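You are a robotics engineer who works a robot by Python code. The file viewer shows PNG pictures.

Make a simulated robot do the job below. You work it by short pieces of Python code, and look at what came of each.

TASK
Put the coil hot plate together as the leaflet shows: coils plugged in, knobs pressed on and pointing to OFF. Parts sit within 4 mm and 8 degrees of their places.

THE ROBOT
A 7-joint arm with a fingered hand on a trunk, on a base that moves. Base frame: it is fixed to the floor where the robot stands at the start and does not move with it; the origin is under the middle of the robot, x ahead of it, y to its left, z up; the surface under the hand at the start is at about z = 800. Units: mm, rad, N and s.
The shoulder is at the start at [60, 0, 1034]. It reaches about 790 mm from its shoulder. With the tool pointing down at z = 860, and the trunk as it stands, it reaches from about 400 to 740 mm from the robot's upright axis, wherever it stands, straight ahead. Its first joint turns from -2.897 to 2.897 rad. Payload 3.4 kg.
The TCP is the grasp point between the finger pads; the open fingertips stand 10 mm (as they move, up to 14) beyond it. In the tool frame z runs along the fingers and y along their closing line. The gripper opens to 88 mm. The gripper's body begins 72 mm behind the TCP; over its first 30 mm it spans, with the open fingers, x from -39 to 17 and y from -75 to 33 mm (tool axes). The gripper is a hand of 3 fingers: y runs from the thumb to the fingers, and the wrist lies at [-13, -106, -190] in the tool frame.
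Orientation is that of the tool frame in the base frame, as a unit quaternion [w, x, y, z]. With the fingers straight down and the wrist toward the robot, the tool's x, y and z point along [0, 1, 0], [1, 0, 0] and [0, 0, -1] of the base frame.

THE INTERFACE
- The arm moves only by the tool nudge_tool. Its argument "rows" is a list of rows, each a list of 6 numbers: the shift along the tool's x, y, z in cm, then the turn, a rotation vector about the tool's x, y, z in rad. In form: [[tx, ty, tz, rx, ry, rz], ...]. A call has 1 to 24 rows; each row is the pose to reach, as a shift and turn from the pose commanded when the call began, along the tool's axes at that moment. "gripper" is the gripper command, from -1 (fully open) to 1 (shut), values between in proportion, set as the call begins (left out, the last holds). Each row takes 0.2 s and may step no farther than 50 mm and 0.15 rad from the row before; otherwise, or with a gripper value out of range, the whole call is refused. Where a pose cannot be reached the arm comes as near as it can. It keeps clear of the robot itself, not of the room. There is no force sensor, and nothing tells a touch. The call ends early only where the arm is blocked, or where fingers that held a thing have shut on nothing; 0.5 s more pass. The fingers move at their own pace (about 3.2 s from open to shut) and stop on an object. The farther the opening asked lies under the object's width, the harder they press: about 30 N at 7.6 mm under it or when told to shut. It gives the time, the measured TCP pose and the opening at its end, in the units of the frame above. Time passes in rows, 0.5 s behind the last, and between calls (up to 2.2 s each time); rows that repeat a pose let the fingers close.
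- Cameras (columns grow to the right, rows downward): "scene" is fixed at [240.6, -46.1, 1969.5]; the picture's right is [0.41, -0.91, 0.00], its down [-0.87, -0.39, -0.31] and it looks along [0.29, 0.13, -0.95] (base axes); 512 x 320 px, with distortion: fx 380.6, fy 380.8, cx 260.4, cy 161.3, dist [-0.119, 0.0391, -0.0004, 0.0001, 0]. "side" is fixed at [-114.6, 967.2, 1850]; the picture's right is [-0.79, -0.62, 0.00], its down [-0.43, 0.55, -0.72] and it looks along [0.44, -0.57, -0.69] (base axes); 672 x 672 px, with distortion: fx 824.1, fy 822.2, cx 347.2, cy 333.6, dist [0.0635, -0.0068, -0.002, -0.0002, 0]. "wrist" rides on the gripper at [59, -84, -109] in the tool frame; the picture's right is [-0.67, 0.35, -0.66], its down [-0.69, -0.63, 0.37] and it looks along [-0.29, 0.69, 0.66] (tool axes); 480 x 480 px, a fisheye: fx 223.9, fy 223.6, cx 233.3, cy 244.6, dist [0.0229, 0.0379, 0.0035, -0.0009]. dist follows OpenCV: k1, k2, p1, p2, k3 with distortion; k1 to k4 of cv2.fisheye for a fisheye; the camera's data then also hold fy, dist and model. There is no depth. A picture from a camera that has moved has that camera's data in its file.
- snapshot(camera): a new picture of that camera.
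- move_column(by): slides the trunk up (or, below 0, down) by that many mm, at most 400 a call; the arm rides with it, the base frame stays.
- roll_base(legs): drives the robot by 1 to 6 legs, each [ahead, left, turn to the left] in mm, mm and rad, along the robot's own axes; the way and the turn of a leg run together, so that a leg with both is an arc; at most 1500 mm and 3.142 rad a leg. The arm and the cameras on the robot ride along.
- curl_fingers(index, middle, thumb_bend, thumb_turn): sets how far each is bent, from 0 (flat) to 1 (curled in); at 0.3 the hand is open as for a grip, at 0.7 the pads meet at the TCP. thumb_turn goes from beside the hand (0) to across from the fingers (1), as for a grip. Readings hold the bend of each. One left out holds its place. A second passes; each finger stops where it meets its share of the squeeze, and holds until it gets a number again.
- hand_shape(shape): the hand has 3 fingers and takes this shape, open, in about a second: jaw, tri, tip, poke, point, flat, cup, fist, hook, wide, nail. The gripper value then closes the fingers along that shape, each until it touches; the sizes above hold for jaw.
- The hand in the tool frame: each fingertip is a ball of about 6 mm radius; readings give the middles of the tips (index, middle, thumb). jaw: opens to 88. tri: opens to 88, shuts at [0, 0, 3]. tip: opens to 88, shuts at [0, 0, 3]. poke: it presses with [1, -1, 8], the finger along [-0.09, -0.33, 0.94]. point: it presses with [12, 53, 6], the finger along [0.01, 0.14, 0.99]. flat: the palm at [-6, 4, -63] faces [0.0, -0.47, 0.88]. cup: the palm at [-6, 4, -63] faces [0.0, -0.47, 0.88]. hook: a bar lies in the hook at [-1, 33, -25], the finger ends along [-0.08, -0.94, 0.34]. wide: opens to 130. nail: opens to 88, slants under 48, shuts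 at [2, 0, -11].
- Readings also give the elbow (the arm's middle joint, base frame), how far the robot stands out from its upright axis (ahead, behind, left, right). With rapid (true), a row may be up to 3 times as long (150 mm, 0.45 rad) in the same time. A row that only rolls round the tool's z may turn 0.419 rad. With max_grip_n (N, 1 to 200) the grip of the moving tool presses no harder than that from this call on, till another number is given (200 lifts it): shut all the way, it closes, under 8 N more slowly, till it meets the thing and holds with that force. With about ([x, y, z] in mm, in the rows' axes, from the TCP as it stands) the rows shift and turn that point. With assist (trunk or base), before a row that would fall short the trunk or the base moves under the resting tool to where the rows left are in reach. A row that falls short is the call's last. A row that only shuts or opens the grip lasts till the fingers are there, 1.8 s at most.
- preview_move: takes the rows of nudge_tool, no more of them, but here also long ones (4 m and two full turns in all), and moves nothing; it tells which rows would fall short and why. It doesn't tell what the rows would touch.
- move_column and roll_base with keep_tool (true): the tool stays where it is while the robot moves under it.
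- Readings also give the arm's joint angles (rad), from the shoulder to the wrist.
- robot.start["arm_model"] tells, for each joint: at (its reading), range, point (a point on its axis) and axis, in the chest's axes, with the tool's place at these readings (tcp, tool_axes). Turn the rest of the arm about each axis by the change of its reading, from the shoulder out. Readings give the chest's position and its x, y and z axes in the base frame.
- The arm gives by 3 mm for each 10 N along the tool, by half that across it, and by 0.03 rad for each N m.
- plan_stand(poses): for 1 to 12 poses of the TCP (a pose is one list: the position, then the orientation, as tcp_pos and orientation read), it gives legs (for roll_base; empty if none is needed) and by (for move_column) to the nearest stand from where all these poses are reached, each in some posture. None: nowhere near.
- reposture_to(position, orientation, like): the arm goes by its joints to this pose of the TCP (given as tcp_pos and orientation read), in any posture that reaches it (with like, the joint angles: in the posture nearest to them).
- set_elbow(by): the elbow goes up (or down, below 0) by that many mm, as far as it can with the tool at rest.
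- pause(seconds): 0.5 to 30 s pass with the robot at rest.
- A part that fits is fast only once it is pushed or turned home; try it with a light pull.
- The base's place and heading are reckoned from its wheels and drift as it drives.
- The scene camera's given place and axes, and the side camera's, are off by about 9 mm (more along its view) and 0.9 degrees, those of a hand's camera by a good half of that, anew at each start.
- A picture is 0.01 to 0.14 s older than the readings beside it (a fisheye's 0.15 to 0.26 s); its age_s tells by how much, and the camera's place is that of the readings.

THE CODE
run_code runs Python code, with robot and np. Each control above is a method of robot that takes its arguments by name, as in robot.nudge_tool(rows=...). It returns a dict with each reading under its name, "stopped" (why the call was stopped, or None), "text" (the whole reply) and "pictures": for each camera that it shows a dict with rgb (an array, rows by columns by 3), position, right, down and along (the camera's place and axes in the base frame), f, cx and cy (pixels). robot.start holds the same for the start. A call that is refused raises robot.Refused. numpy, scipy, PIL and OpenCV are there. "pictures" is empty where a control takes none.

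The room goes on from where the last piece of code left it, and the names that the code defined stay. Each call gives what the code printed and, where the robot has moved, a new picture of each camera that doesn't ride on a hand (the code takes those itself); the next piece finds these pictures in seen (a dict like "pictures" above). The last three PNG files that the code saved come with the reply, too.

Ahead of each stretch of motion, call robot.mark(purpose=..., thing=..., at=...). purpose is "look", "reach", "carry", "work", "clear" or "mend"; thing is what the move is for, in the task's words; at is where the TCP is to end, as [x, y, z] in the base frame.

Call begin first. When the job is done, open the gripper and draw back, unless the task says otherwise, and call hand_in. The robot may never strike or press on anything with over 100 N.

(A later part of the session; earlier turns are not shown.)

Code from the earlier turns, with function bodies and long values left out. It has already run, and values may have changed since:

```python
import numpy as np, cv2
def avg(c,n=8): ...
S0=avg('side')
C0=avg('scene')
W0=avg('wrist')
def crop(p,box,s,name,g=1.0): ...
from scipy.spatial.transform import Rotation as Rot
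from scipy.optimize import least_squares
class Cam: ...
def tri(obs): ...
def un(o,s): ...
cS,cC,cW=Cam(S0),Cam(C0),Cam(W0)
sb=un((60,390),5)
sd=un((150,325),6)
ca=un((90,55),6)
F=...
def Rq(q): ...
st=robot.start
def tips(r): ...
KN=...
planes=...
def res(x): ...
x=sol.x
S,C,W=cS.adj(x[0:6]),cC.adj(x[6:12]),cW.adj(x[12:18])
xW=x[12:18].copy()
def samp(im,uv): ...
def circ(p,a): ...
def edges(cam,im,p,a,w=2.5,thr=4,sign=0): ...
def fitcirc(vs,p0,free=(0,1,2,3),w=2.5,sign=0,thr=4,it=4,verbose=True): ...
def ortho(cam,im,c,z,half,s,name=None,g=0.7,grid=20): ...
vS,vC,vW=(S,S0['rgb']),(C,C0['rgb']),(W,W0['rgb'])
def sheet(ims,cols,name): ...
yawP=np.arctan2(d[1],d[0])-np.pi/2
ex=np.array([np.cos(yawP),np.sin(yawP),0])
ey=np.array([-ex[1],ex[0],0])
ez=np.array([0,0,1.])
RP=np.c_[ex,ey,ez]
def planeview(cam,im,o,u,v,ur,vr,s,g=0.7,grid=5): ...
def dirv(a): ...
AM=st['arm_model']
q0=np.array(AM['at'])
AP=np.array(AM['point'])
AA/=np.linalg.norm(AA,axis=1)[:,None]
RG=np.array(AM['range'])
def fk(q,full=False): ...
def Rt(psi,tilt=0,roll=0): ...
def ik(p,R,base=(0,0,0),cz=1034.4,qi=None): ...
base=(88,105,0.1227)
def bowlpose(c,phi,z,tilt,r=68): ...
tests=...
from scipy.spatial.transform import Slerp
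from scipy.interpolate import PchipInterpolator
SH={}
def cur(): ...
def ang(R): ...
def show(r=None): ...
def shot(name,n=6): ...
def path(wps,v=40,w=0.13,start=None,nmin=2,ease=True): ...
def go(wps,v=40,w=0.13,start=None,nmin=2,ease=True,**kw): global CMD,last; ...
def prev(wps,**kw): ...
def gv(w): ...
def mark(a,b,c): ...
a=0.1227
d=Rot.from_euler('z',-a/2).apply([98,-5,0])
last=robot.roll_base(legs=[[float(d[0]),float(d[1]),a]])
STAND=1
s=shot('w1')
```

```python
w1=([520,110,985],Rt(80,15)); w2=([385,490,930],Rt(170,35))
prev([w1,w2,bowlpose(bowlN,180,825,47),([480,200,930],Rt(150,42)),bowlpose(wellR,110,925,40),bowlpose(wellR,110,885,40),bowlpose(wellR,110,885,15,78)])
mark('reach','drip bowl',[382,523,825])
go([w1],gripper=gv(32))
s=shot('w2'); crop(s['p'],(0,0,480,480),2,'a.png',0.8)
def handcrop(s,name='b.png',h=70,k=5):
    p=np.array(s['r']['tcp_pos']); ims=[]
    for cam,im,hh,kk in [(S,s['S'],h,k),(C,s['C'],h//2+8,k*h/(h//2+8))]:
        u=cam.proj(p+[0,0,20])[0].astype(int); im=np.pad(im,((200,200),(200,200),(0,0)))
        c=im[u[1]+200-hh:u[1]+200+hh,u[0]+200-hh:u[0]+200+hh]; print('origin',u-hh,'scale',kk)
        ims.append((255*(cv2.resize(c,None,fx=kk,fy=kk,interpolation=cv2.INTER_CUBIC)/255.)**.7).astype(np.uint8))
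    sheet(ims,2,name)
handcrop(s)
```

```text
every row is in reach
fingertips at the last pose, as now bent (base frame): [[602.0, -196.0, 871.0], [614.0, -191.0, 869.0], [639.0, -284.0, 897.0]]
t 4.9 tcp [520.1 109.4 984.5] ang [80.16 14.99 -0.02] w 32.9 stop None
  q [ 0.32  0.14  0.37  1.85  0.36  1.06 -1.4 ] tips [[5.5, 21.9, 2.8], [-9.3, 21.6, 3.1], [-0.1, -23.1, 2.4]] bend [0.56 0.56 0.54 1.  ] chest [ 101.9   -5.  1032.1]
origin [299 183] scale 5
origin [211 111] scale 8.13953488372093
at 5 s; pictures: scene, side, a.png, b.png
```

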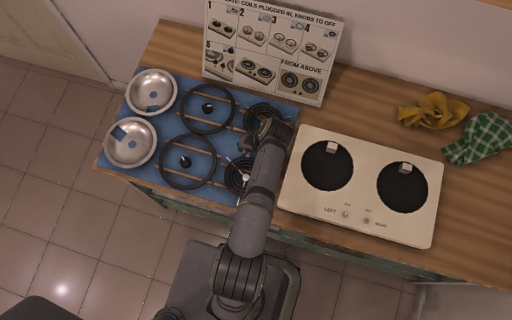

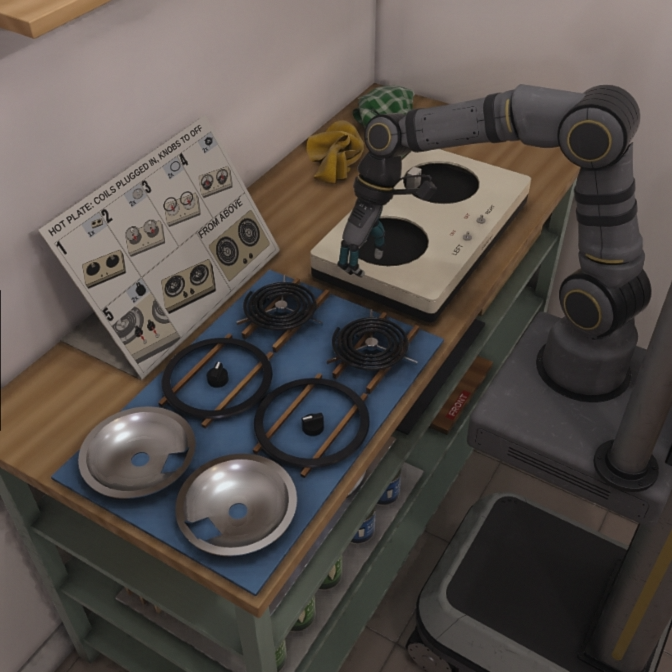

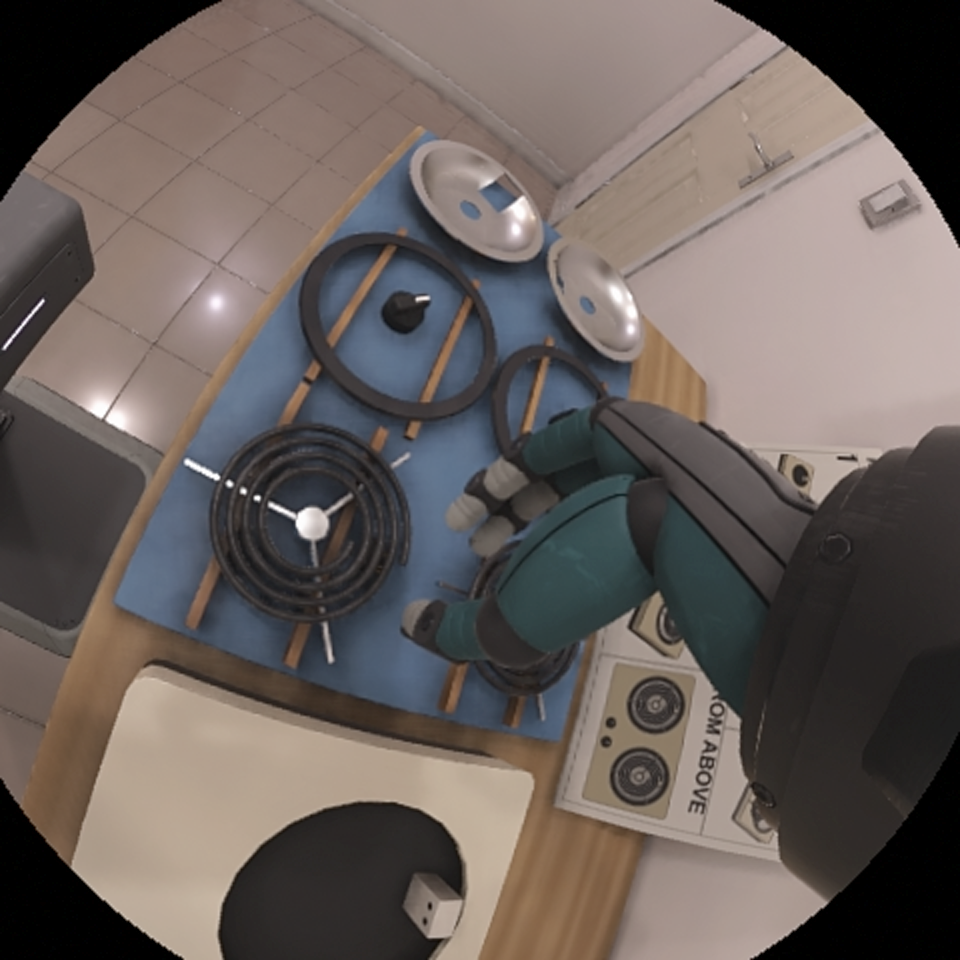

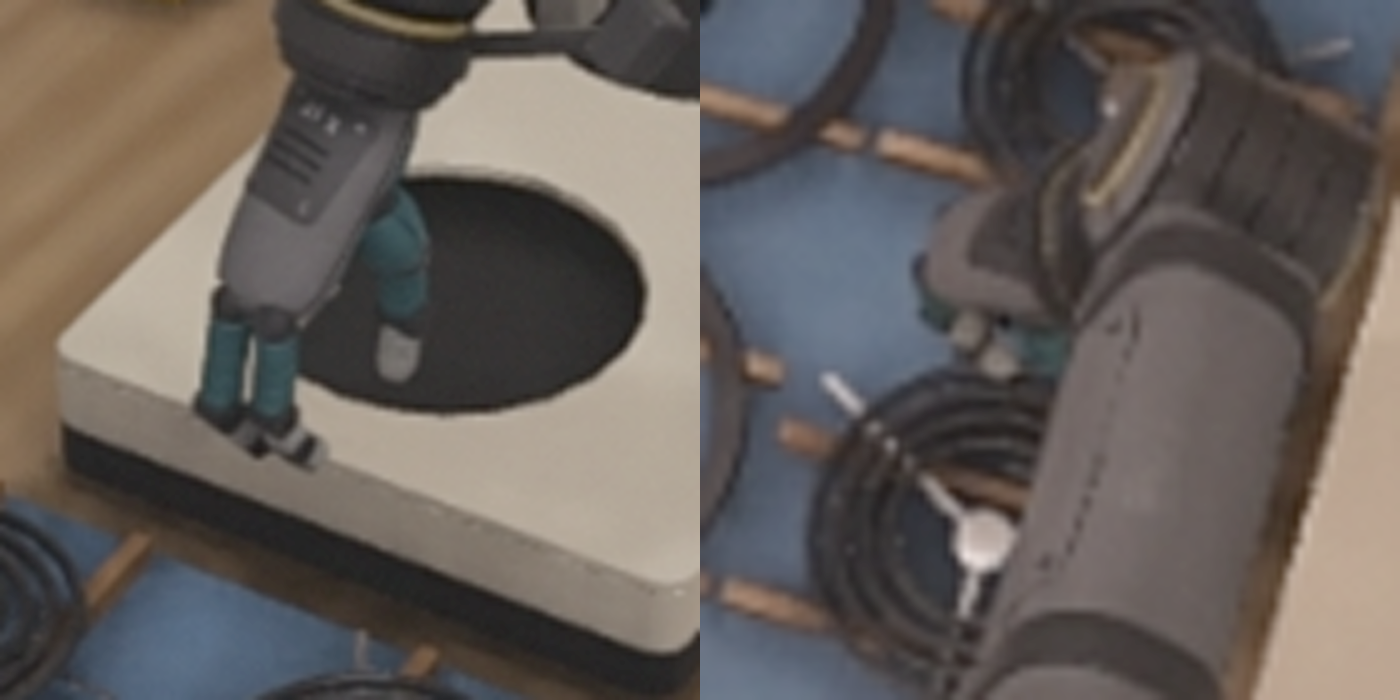

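```python
go([([430,370,950],Rt(140,28)),([358,523,880],Rt(180,35))])
s=shot('w3'); crop(s['p'],(0,0,480,480),2,'a.png',0.8); handcrop(s)
crop(SH['w2']['p'],(80,190,290,340),6,'c.png',0.55)
```

```text
t 8.4 tcp [361.4 524.  881.5] ang [-179.72   35.15    0.34] w 32.9 stop None
  q [-0.96  1.19  0.59  0.58 -0.52  1.47 -1.76] tips [[5.5, 21.9, 2.8], [-9.3, 21.6, 3.1], [-0.1, -23.1, 2.4]] bend [0.56 0.56 0.54 1.  ] chest [ 101.3   -3.1 1034.2]
origin [207 436] scale 5
origin [ 64 116] scale 8.13953488372093
at 8 s; pictures: scene, side, a.png, b.png, c.png
```

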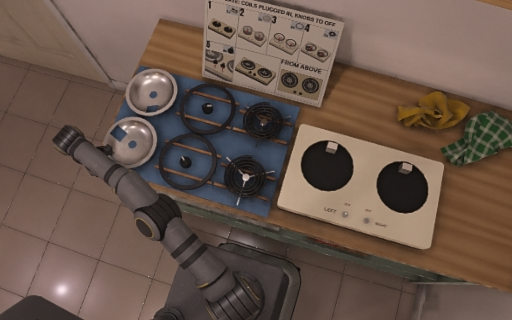

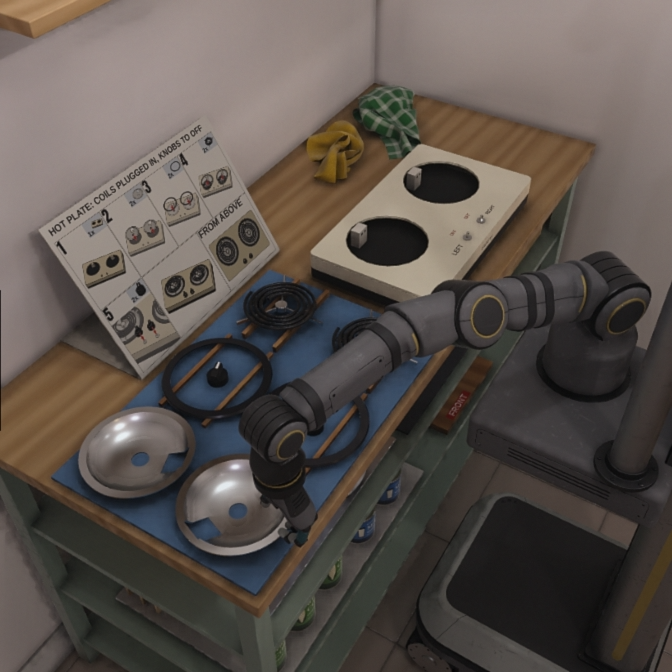

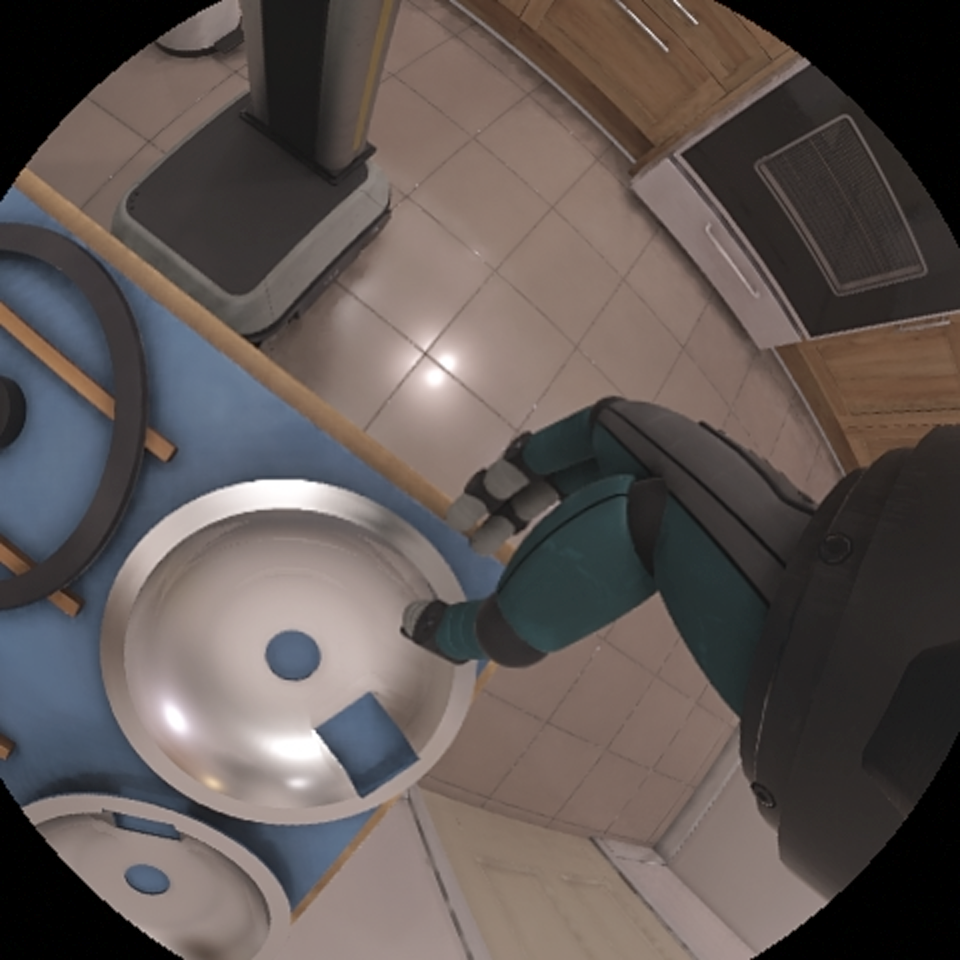

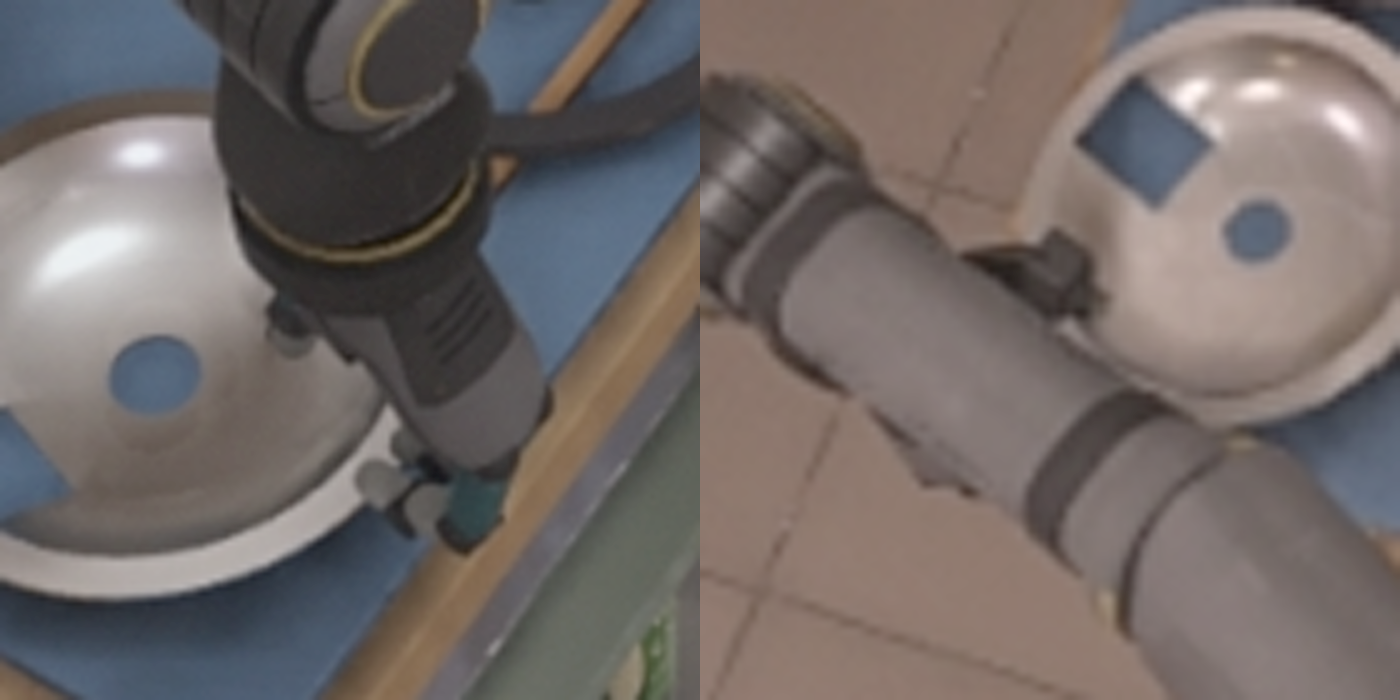

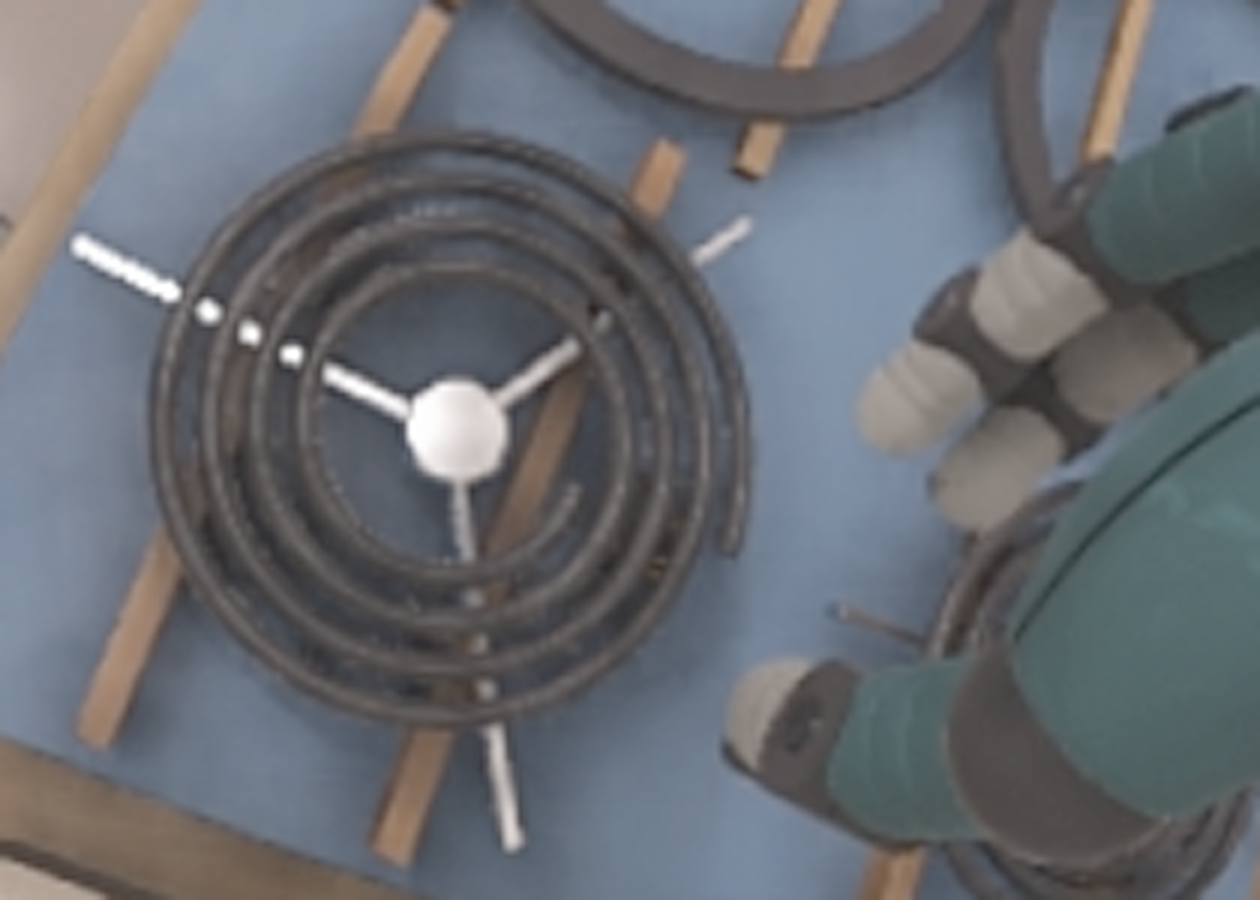

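```python
crop(SH['w3']['p'],(0,190,290,480),4,'a.png',0.8)
crop(SH['w2']['p'],(40,50,340,480),3,'b.png',0.7)
crop(SH['w1']['p'],(0,60,260,380),4,'c.png',0.8)
for n in ['w1','w2','w3']:
    s=SH[n]; R=Rq(s['r']['orientation']); print((s['cam'].pos-s['r']['tcp_pos'])@R, Rot.from_matrix(R.T@s['cam'].R).as_rotvec(degrees=True))
```

```text
[  59.13  -82.77 -110.7 ] [-41.55  46.9  130.75]
[  58.37  -83.29 -108.68] [-41.45  46.79 130.98]
[  57.78  -83.89 -109.37] [-41.59  46.85 130.9 ]
at 8 s; pictures: a.png, b.png, c.png
```

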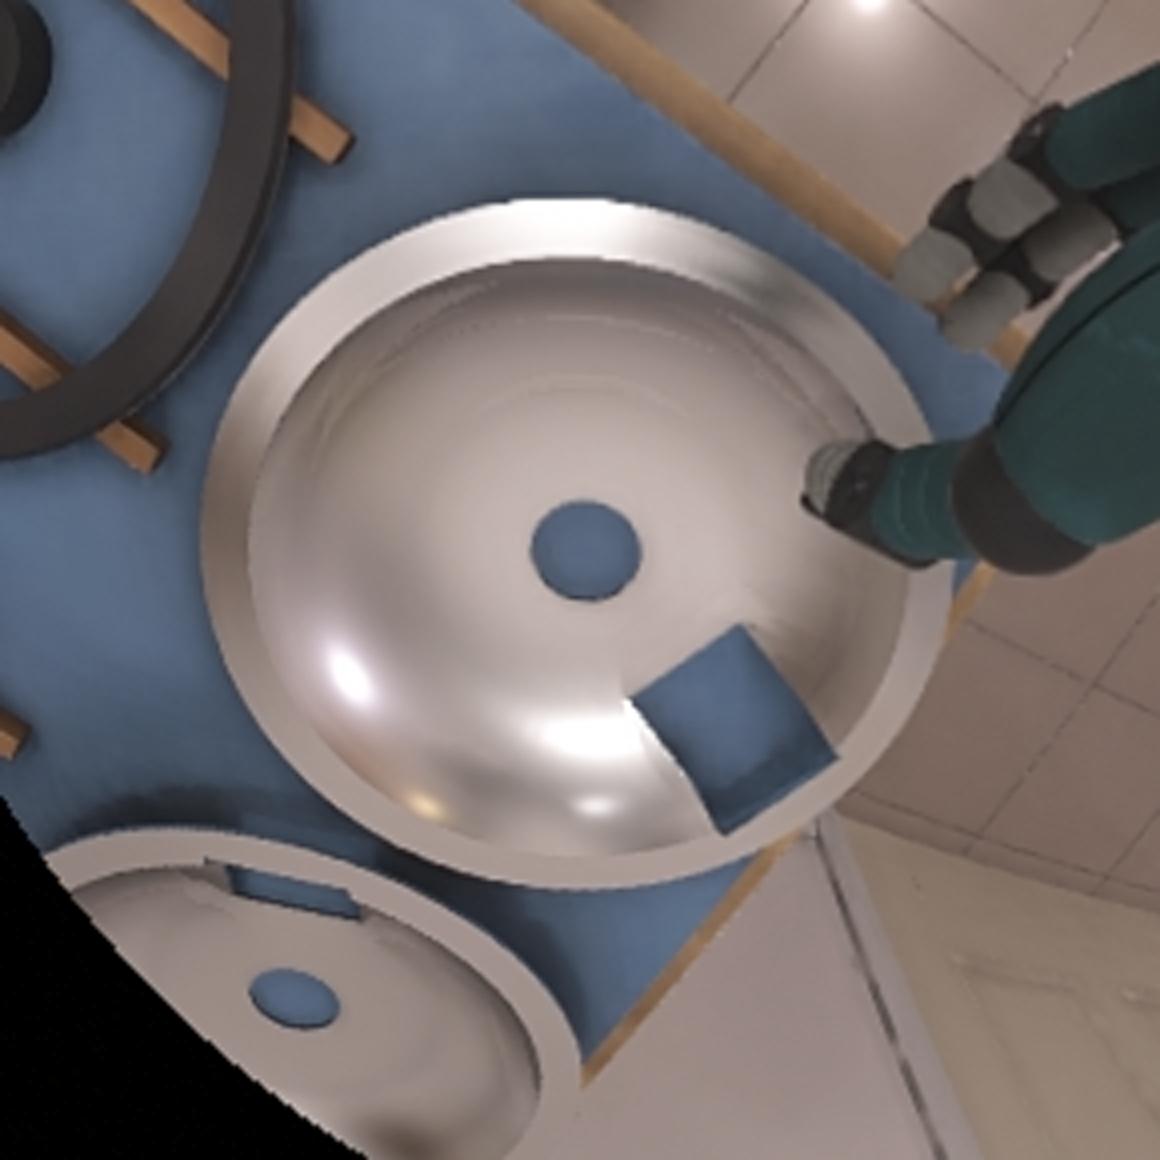

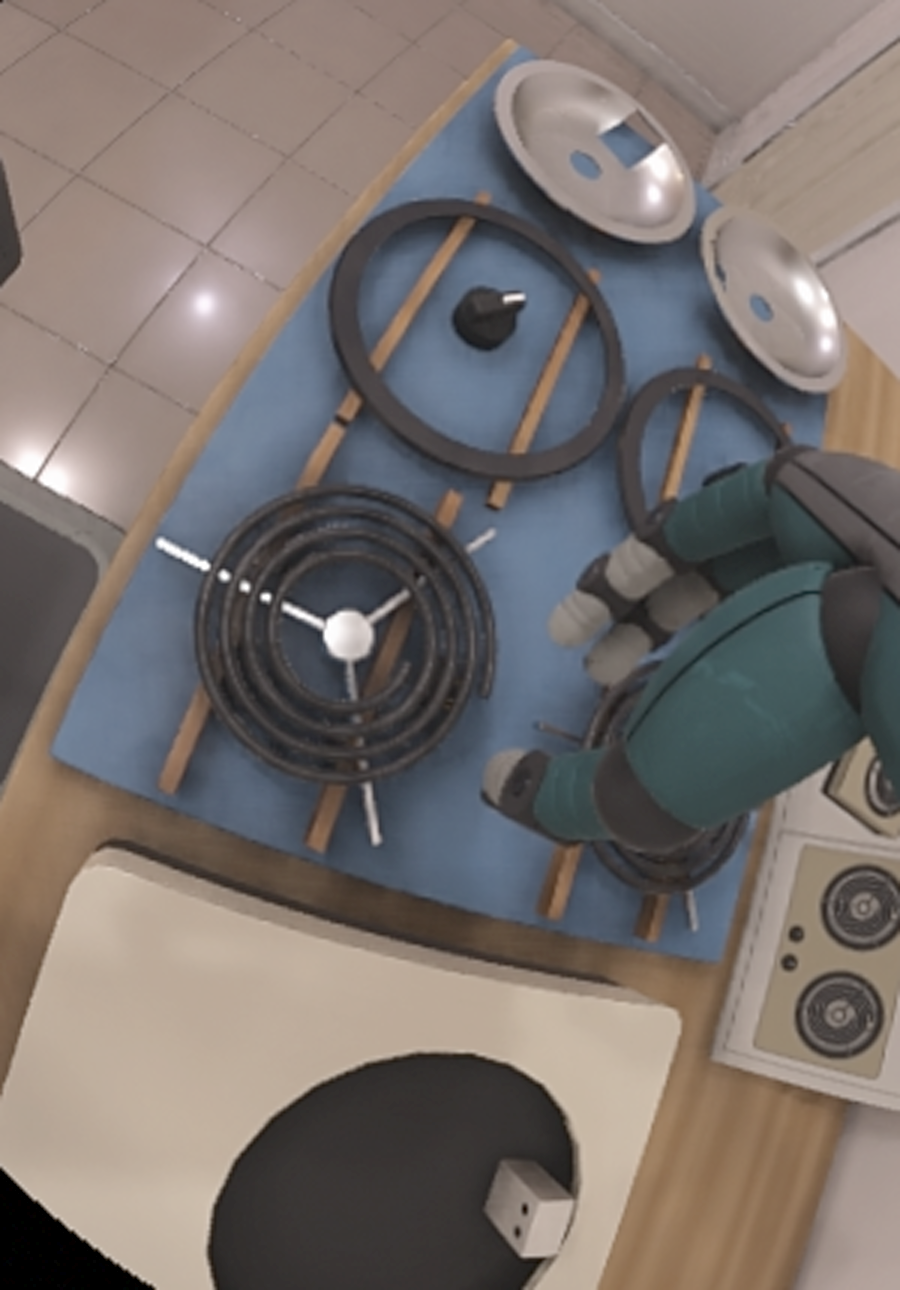

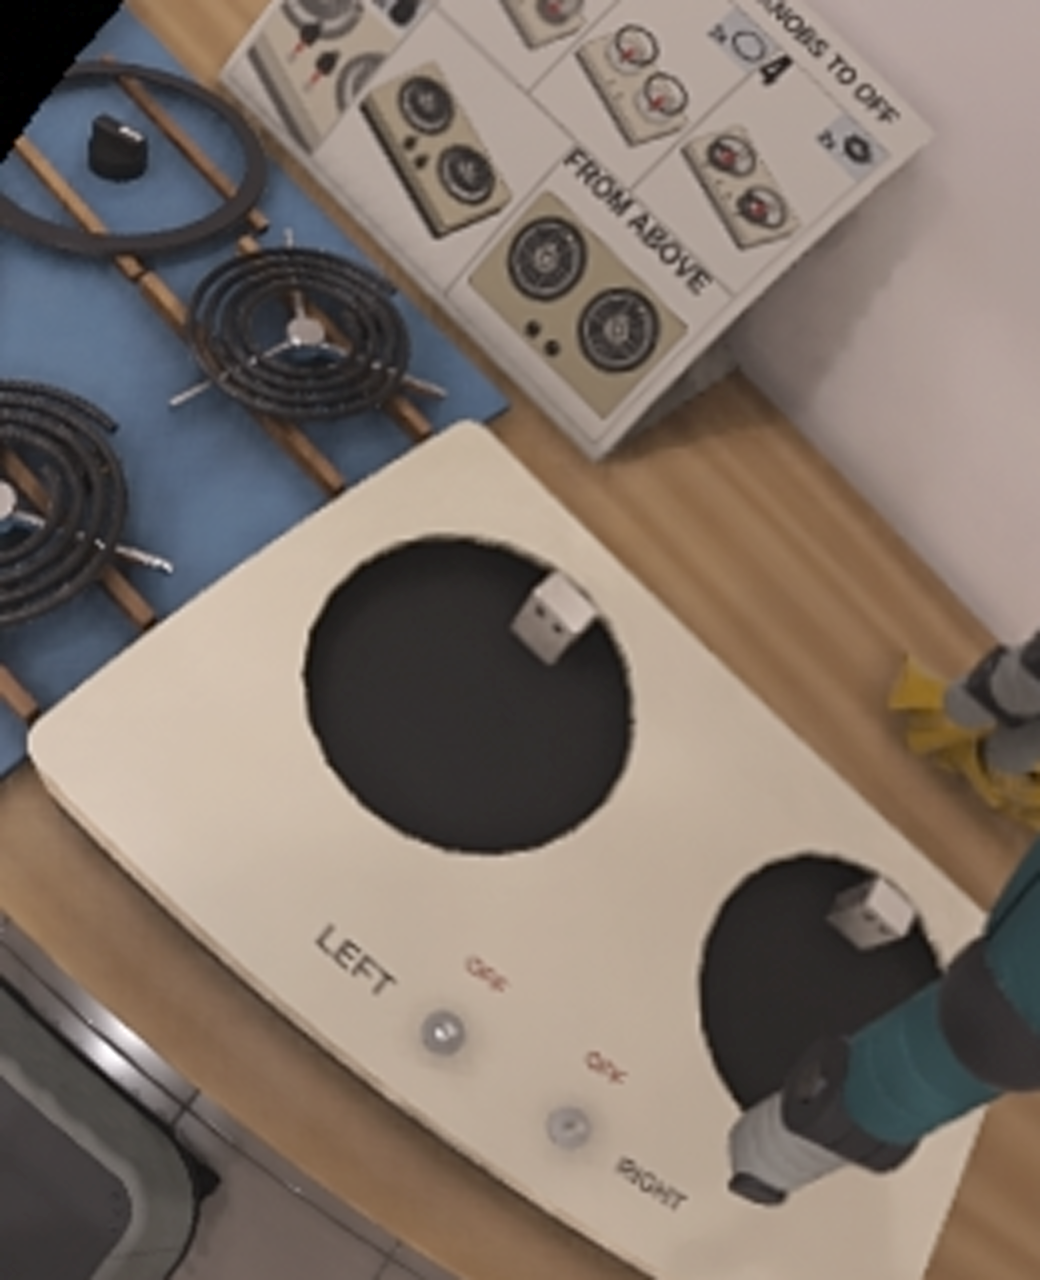

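```python
import copy
G={k:{('w0' if c=='W' else c):u for c,u in o.items()} for k,o in F.items() if not k.startswith('hole')}
u1=un((0,60),4);u2=un((40,50),3);u3=un((0,190),4)
for k,u in dict(shaftL=(443,1033),shaftR=(569,1128),offL=(486,973),offR=(606,1068),sockL=(567,598),sockR=(888,905),hubF=(305,331),markF=(130,133),matFR=(509,406),armN1=(173,570),armF0=(170,404),armF1=(447,394),armF2=(288,231),leafBR=(597,462),leafBL=(219,77),leafTR=(934,133)).items(): G[k]['w1']=u1(*u)
for k,u in dict(hubN=(349,635),markN=(514,298),matNR=(51,754),matFR=(719,962),armN0=(156,541),armN1=(377,844),armN2=(495,532),armF0=(534,724),armF1=(695,930),sockL=(549,1227),leafBR=(712,1060)).items(): G[k]['w2']=u2(*u)
G['matNL']['w3']=u3(1010,370)
G['cN0']=dict(S=sb(742,637),C=ca(222,470),w3=u3(630,700),w2=u2(630,167)); G['cN1']=dict(S=sb(808,720),C=ca(181,521),w3=u3(741,623),w2=u2(597,135))
G['cN2']=dict(S=sb(627,660),C=ca(165,420),w3=u3(725,835),w2=u2(661,144)); G['cN3']=dict(C=ca(121,470),w3=u3(840,758),w2=u2(630,109))
G['stk0']=dict(S=sd(917,893),w3=u3(343,147)); G['stk1']=dict(S=sd(632,745),w3=u3(155,458))
def rng(a,b,s=3): return np.arange(a,b,s)
CI={'wellL':dict(p=wellL,v={'S':rng(50,200),'C':rng(0,360),'w0':rng(110,290),'w1':rng(110,290),'w2':rng(30,200)}),
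    'wellR':dict(p=wellR,v={'S':rng(50,200),'C':rng(0,360),'w0':rng(70,250),'w1':rng(50,170)}),
    'bowlN':dict(p=bowlN,v={'S':rng(0,360),'C':rng(0,360),'w2':rng(0,360),'w3':rng(-190,120)}),
    'bowlF':dict(p=bowlF,v={'S':rng(0,360),'C':rng(0,360),'w2':rng(0,360),'w3':rng(90,240)}),
    'holeN':dict(p=holeN,v={k:rng(0,360,15) for k in ['S','C','w2','w3']}),
    'holeF':dict(p=holeF,v={k:rng(0,360,15) for k in ['S','C','w2','w3']})}
planes.pop('hole',None)
PAR=dict(S=x[0:6].copy(),C=x[6:12].copy(),W=xW.copy(),st0=np.zeros(3),st1=np.zeros(3))
for n in SH: PAR['n_'+n]=np.zeros(6)
PIV=np.array([550.,100,0])
def standT(k,par=None):
    t=(par or PAR)['st%d'%k]; R=cv2.Rodrigues(np.array([0,0,np.radians(t[2])]))[0]; return R,PIV-R@PIV+[t[0],t[1],0]
def getcam(n,par=None):
    par=par or PAR
    if n=='S': return cS.adj(par['S'])
    if n=='C': return cC.adj(par['C'])
    c=SH[n]['cam'].adj(par['W']+par.get('n_'+n,0)); R,t=standT(SH[n]['stand'],par); c.pos=R@c.pos+t; c.R=R@c.R; return c
def getim(n): return S0['rgb'] if n=='S' else C0['rgb'] if n=='C' else SH[n]['p']['rgb']
def V(n): return getcam(n),getim(n)
def BA(usecirc=True,ref=1):
    vn=sorted({c for o in G.values() for c in o}|{c for o in CI.values() for c in o['v']})
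    for n in vn:
        if n in SH: PAR.setdefault('n_'+n,np.zeros(6))
    for k,o in G.items():
        if 'p_'+k not in PAR: PAR['p_'+k]=tri([(getcam(c),u) for c,u in o.items()])[0]
    E={}
    if usecirc:
        for k,o in CI.items():
            PAR['c_'+k]=fitcirc([(*V(c),a) for c,a in o['v'].items()],PAR.get('c_'+k,o['p']),w=3.5,verbose=False)
            for c,a in o['v'].items(): E[k,c]=edges(*V(c),PAR['c_'+k],np.radians(a),2.)
    keys=['S','C','W']+[k for k in PAR if k.startswith('st') and k!='st%d'%ref]+['n_'+n for n in vn if n in SH]+['p_'+k for k in G]+(['c_'+k for k in CI] if usecirc else [])
    ix=np.cumsum([0]+[len(PAR[k]) for k in keys])
    def unp(x): d=dict(PAR); d.update({k:x[ix[i]:ix[i+1]] for i,k in enumerate(keys)}); return d
    def f(x):
        d=unp(x); cs={n:getcam(n,d) for n in vn}; r=[]
        for c in vn:
            ks=[k for k in G if c in G[k]]
            if ks: r.append(((cs[c].proj([d['p_'+k] for k in ks])-[G[k][c] for k in ks])/0.4).ravel())
        for (k,c),(a,e,n) in E.items():
            if len(a): r.append(((cs[c].proj(circ(d['c_'+k],a))-e)*n).sum(1)/0.6)
        R,t=standT(0,d)
        for c,Xk,u,s_ in KN: r.append((cs['w0' if c=='W' else c].proj(R@Xk+t)[0]-u)/s_)
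        for pl,ks in planes.items():
            z=np.array([d['p_'+k][2] for k in ks]); r.append((z-z.mean())/0.5)
        if usecirc: r.append(np.array([d['c_wellL'][2]-d['c_wellR'][2],d['c_bowlN'][2]-d['c_bowlF'][2],d['c_wellL'][2]-d['p_offL'][2]])/0.3)
        r+=[d['S']/[5,5,9,.6,.6,.6],d['C']/[5,5,9,.6,.6,.6],d['W']/[3,3,5,.35,.35,.35]]
        for k in keys:
            if k.startswith('n_'): r.append(d[k]/[.6,.6,.6,.1,.1,.1])
            if k.startswith('st'): r.append(d[k]/[5,5,.5])
        return np.concatenate(r)
    so=least_squares(f,np.concatenate([PAR[k] for k in keys]),loss='soft_l1',f_scale=1.5,x_scale='jac',max_nfev=25)
    PAR.update(unp(so.x)); sd_=unp(np.sqrt(np.diag(np.linalg.inv(so.jac.T@so.jac))))
    print('cost',so.cost,len(so.fun)); return keys,sd_
import time;t0=time.time()
BA(False); BA(); keys,SD=BA(); print(time.time()-t0)
for k in keys: print(k,PAR[k],SD[k])
```

```text
cost 170.88346439586616 301
cost 338.81102586961754 1955
cost 344.6589326868002 1957
4.912246227264404
S [ 1.09 -0.31 -5.4  -0.05 -0.32 -0.1 ] [2.24 2.08 3.45 0.07 0.1  0.1 ]
C [ 0.18  2.16  3.63 -0.86 -0.68  0.06] [2.37 2.63 2.31 0.13 0.11 0.12]
W [ 2.33  1.25 -4.66 -0.02  0.08  0.  ] [0.7  0.88 1.45 0.1  0.1  0.11]
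st0 [ 1.78 -1.36  0.01] [1.21 1.19 0.13]
n_w0 [-0.01 -0.83  0.16  0.03 -0.07  0.04] [0.51 0.76 0.56 0.09 0.1  0.09]
n_w1 [-0.27  0.32 -0.06 -0.08 -0.04  0.02] [0.58 0.61 0.53 0.09 0.09 0.07]
n_w2 [ 0.04  0.29  0.59  0.07  0.2  -0.03] [0.52 0.57 0.54 0.08 0.11 0.07]
n_w3 [ 0.34  0.08 -0.95 -0.02 -0.01 -0.03] [0.62 0.58 0.78 0.09 0.09 0.08]
p_shaftL [ 500.8  -182.89  870.87] [1.35 1.15 2.13]
p_shaftR [ 509.1  -246.61  871.02] [1.48 1.36 2.23]
p_offL [ 531.61 -178.34  869.97] [1.38 1.14 1.89]
p_offR [ 539.85 -242.29  870.18] [1.51 1.32 1.98]
p_sockL [682.13 -72.56 875.88] [1.73 1.07 2.03]
p_sockR [ 710.72 -303.04  875.9 ] [2.17 1.72 2.09]
p_hubN [494.06 132.78 833.46] [1.   0.7  2.07]
p_hubF [685.23 157.7  833.64] [1.55 1.01 2.09]
p_markN [467.88 338.59 836.74] [1.   1.   2.07]
p_markF [663.81 343.41 836.42] [1.48 1.21 2.09]
p_matFR [793.    73.63 805.93] [1.98 1.13 2.23]
p_matNR [412.81  24.31 805.75] [0.93 0.76 2.24]
p_matNL [336.92 601.14 804.53] [1.67 1.93 2.39]
p_matFL [716.87 652.36 805.6 ] [1.98 2.03 2.26]
p_armN0 [404.33 120.64 828.7 ] [0.86 0.67 2.05]
p_armN1 [549.28  60.74 828.45] [1.18 0.76 2.07]
p_armN2 [528.92 215.6  828.83] [1.19 0.9  2.06]
p_armF0 [595.62 145.41 828.76] [1.29 0.85 2.07]
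p_armF1 [740.43  86.04 828.66] [1.74 1.01 2.06]
p_armF2 [720.03 239.46 828.57] [1.66 1.17 2.07]
p_leafBR [821.37  11.5  805.72] [2.17 1.19 2.39]
p_leafBL [767.35 429.51 803.66] [1.91 1.59 2.39]
p_leafTR [ 968.54   32.1  1066.16] [2.47 1.5  1.75]
p_cN0 [472.35 559.03 813.7 ] [1.18 1.49 2.24]
p_cN1 [436.7 567.1 812.7] [1.11 1.48 2.18]
p_cN2 [480.26 593.94 835.34] [1.25 1.6  2.17]
p_cN3 [444.63 602.83 835.43] [1.27 1.95 2.53]
p_stk0 [409.78 418.06 820.95] [1.07 1.21 2.92]
p_stk1 [497.28 429.4  821.31] [2.5  1.43 4.24]
c_wellL [618.81 -81.42 869.9   80.07] [1.39 0.91 1.87 0.26]
c_wellR [ 648.95 -313.46  869.81   79.99] [1.79 1.47 1.89 0.31]
c_bowlN [446.3  523.72 835.56  88.23] [0.99 1.3  2.   0.29]
c_bowlF [632.64 549.07 835.72  88.18] [1.38 1.54 2.01 0.29]
c_holeN [446.25 523.63 812.2   14.04] [1.01 1.31 2.08 0.11]
c_holeF [632.16 549.04 812.33  13.89] [1.41 1.56 2.11 0.15]
at 8 s; pictures: none, as the robot has not moved
```

```python
def sync():
    global S,C,wellL,wellR,bowlN,bowlF,yawP,ex,ey,RP
    S=getcam('S');C=getcam('C'); wellL,wellR,bowlN,bowlF=[PAR['c_'+k] for k in ['wellL','wellR','bowlN','bowlF']]
    d=wellL-wellR; yawP=np.degrees(np.arctan2(d[1],d[0]))-90; ex=dirv(yawP); ey=dirv(yawP+90); RP=np.c_[ex,ey,ez]; print('yawP',yawP)
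sync()
def zscan(va,vb,c,half,zs):
    o=[]
    for z in zs:
        A=[ortho(*V(v),c,z,half,1.5,grid=0).astype(np.float32).mean(2) for v in (va,vb)]
        A=[cv2.GaussianBlur(a,(0,0),2)-cv2.GaussianBlur(a,(0,0),10) for a in A]
        o.append(np.corrcoef(A[0].ravel(),A[1].ravel())[0,1])
    i=np.argmax(o); print(va,vb,c,zs[i],round(o[i],2))
zs=np.arange(792,820,.5)
zscan('S','w2',(580,230),22,zs);zscan('S','w2',(590,85),22,zs);zscan('S','w3',(378,445),16,zs);zscan('S','w1',(800,-150),45,zs);zscan('S','w1',(520,-520),45,zs);zscan('C','w1',(800,-150),45,zs);zscan('S','C',(800,520),45,zs);zscan('S','w3',(352,480),14,zs);zscan('C','w3',(352,480),14,zs);zscan('S','w2',(405,80),14,zs)
CT=np.array([58.6,-83.6,-109.3]); CR=Rot.from_rotvec([-41.53,46.85,130.88],degrees=True).as_matrix()
def toolpose(n):
    c=getcam(n); R0=c.R@Rot.from_rotvec(np.radians(PAR['W'][3:])).as_matrix().T; p0=c.pos-R0@PAR['W'][:3]
    R=R0@CR.T; return p0-R@CT,R
def toolcam():
    c=copy.copy(cW); c.pos=CT.copy(); c.R=CR.copy(); return c.adj(PAR['W'])
p,R=toolpose('w3'); print(p,ang(R))
ims=[planeview(*V('w3'),p+7*R[:,0],R[:,1],-R[:,2],(-50,70),(-15,85),6,grid=10),planeview(S,SH['w3']['S'],p+7*R[:,0],R[:,1],-R[:,2],(-50,70),(-15,85),6,grid=10)]
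p,R=toolpose('w0')
ims+=[planeview(*V('w0'),p+7*R[:,0],R[:,1],-R[:,2],(-50,70),(-15,85),6,grid=10),planeview(*V('S'),p+7*R[:,0],R[:,1],-R[:,2],(-60,60),(-15,85),6,grid=10)]
sheet(ims,2,'a.png')
sheet([ortho(*V(v),(400,420),820,30,10,grid=5) for v in ['S','w3']],2,'b.png')
```

```text
yawP 7.40135006096672
S w2 (580, 230) 796.0 0.24
S w2 (590, 85) 803.0 0.25
S w3 (378, 445) 803.0 0.96
S w1 (800, -150) 819.5 -0.03
S w1 (520, -520) 819.5 0.03
C w1 (800, -150) 804.0 0.08
S C (800, 520) 803.0 0.98
S w3 (352, 480) 808.0 0.59
C w3 (352, 480) 819.5 0.36
S w2 (405, 80) 801.5 0.62
[361.64 524.97 882.79] [-179.76   35.17    0.27]
at 8 s; pictures: a.png, b.png
```

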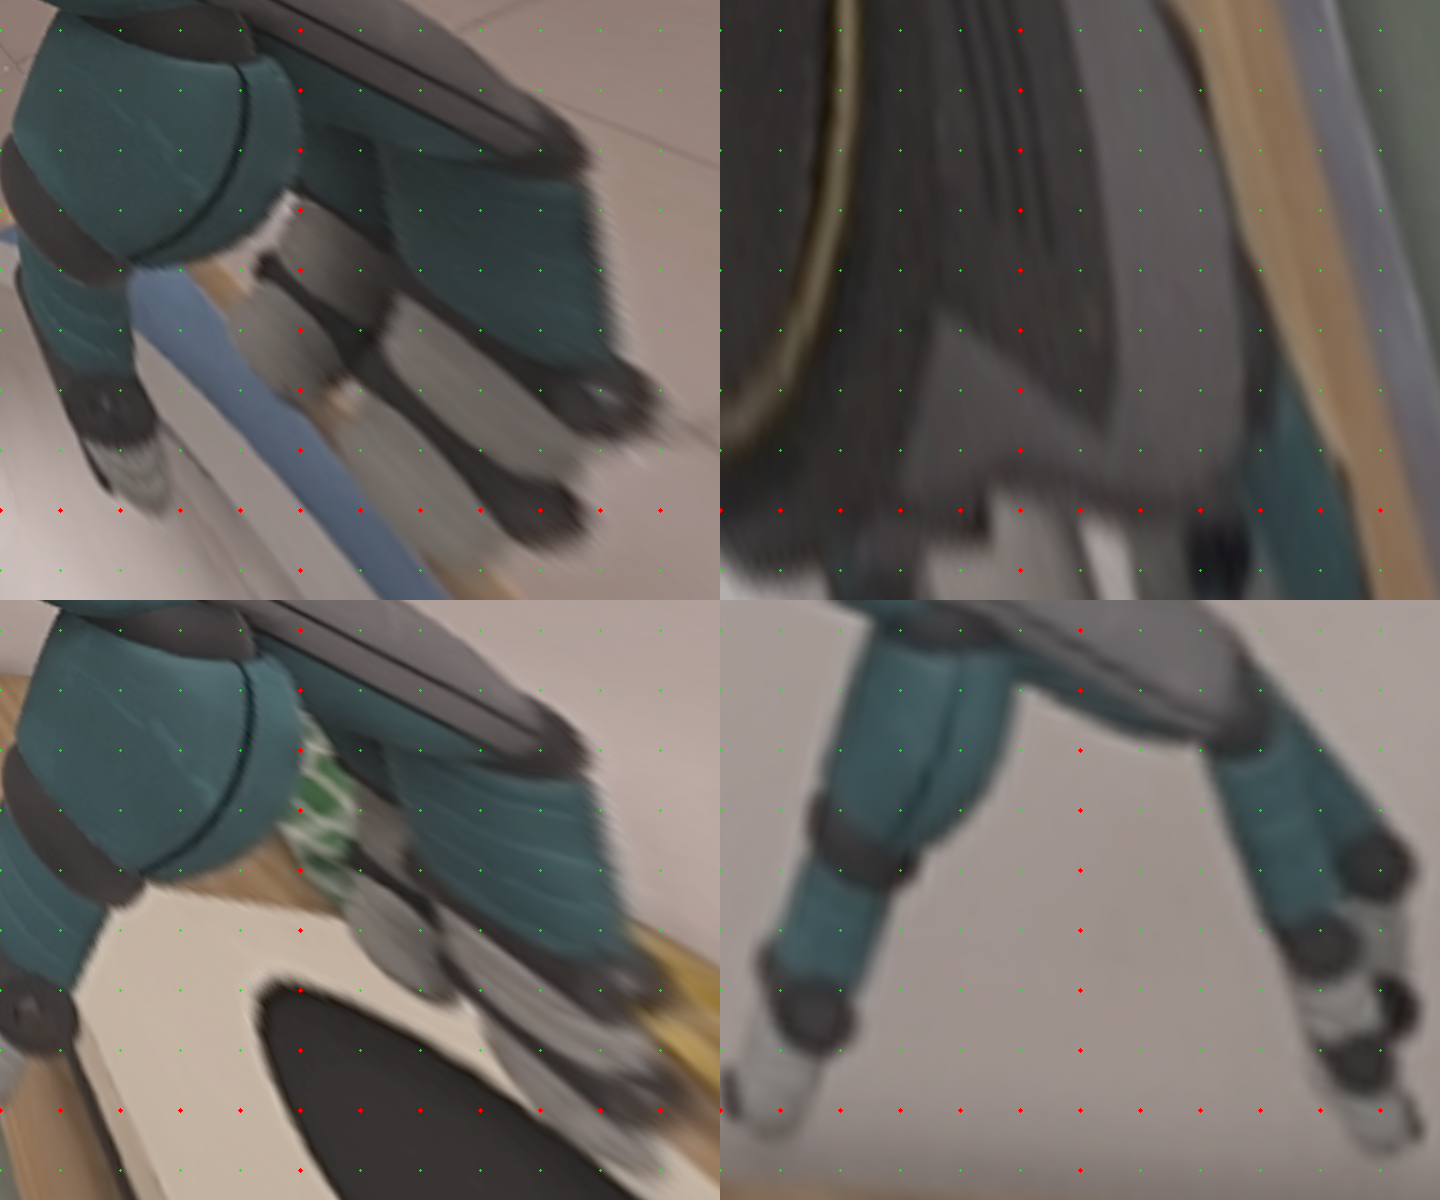

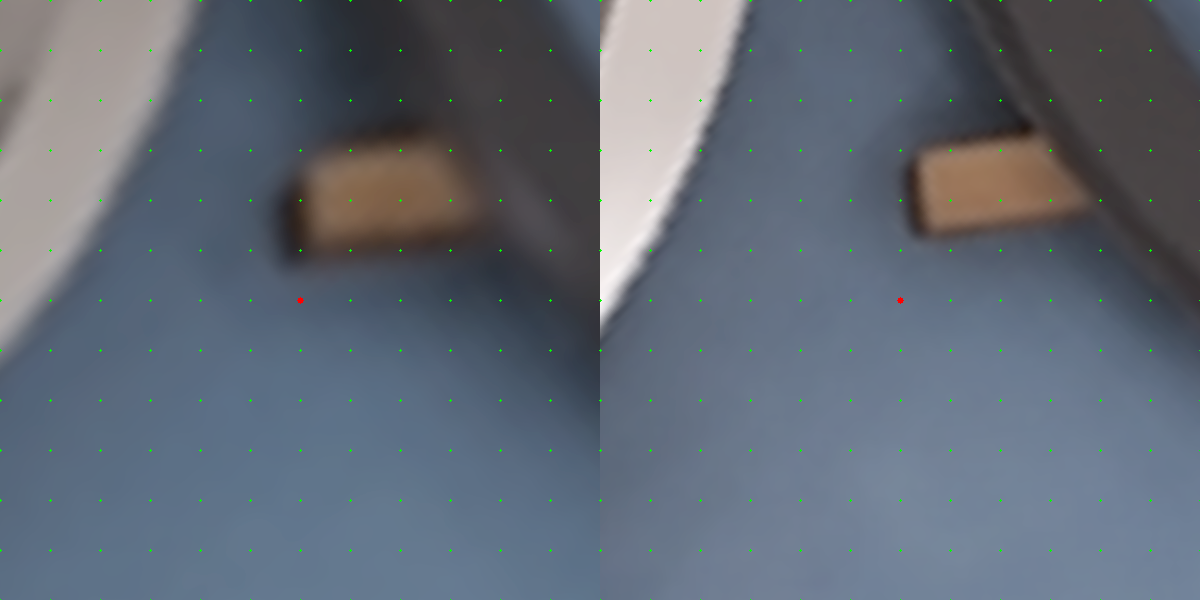

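```python
CMD=toolpose('w3')
def bp(c,phi,r,z,tilt,lat=1):
    R=Rt(phi,tilt); return np.array([c[0],c[1],z])+r*dirv(phi)+lat*R[:,0],R
g=bp(bowlN,180,72.5,829.6,30)
mark('reach','drip bowl',g[0])
go([bp(bowlN,180,86,848,31),g],v=14,start=CMD,gripper=gv(26))
s=shot('w4'); crop(s['p'],(60,150,330,420),4,'a.png',0.7); handcrop(s,h=50,k=7)
p,R=toolpose('w4'); print(p,ang(R),g[0])
fitcirc([(*V('w4'),rng(-160,110))],bowlN,free=(0,1,2),w=5); print(bowlN)
```

```text
t 10.0 tcp [372.4 521.8 826.8] ang [179.82  29.84  -0.05] w 24.7 stop None
  q [-0.92  1.32  0.61  0.51 -0.47  1.42 -1.83] tips [[5.4, 18.6, 2.6], [-9.5, 19.4, 3.3], [-0.5, -19.3, 3.2]] bend [0.58 0.58 0.59 1.  ] chest [ 101.4   -3.1 1034.2]
origin [223 472] scale 7
origin [ 84 127] scale 10.606060606060606
[372.26 521.49 827.01] [179.79  29.95  -0.17] [373.8  522.72 829.6 ]
[446.55 522.48 834.08  88.23] n [90] med 0.1
[446.3  523.72 835.56  88.23]
at 10 s; pictures: scene, side, a.png, b.png
```

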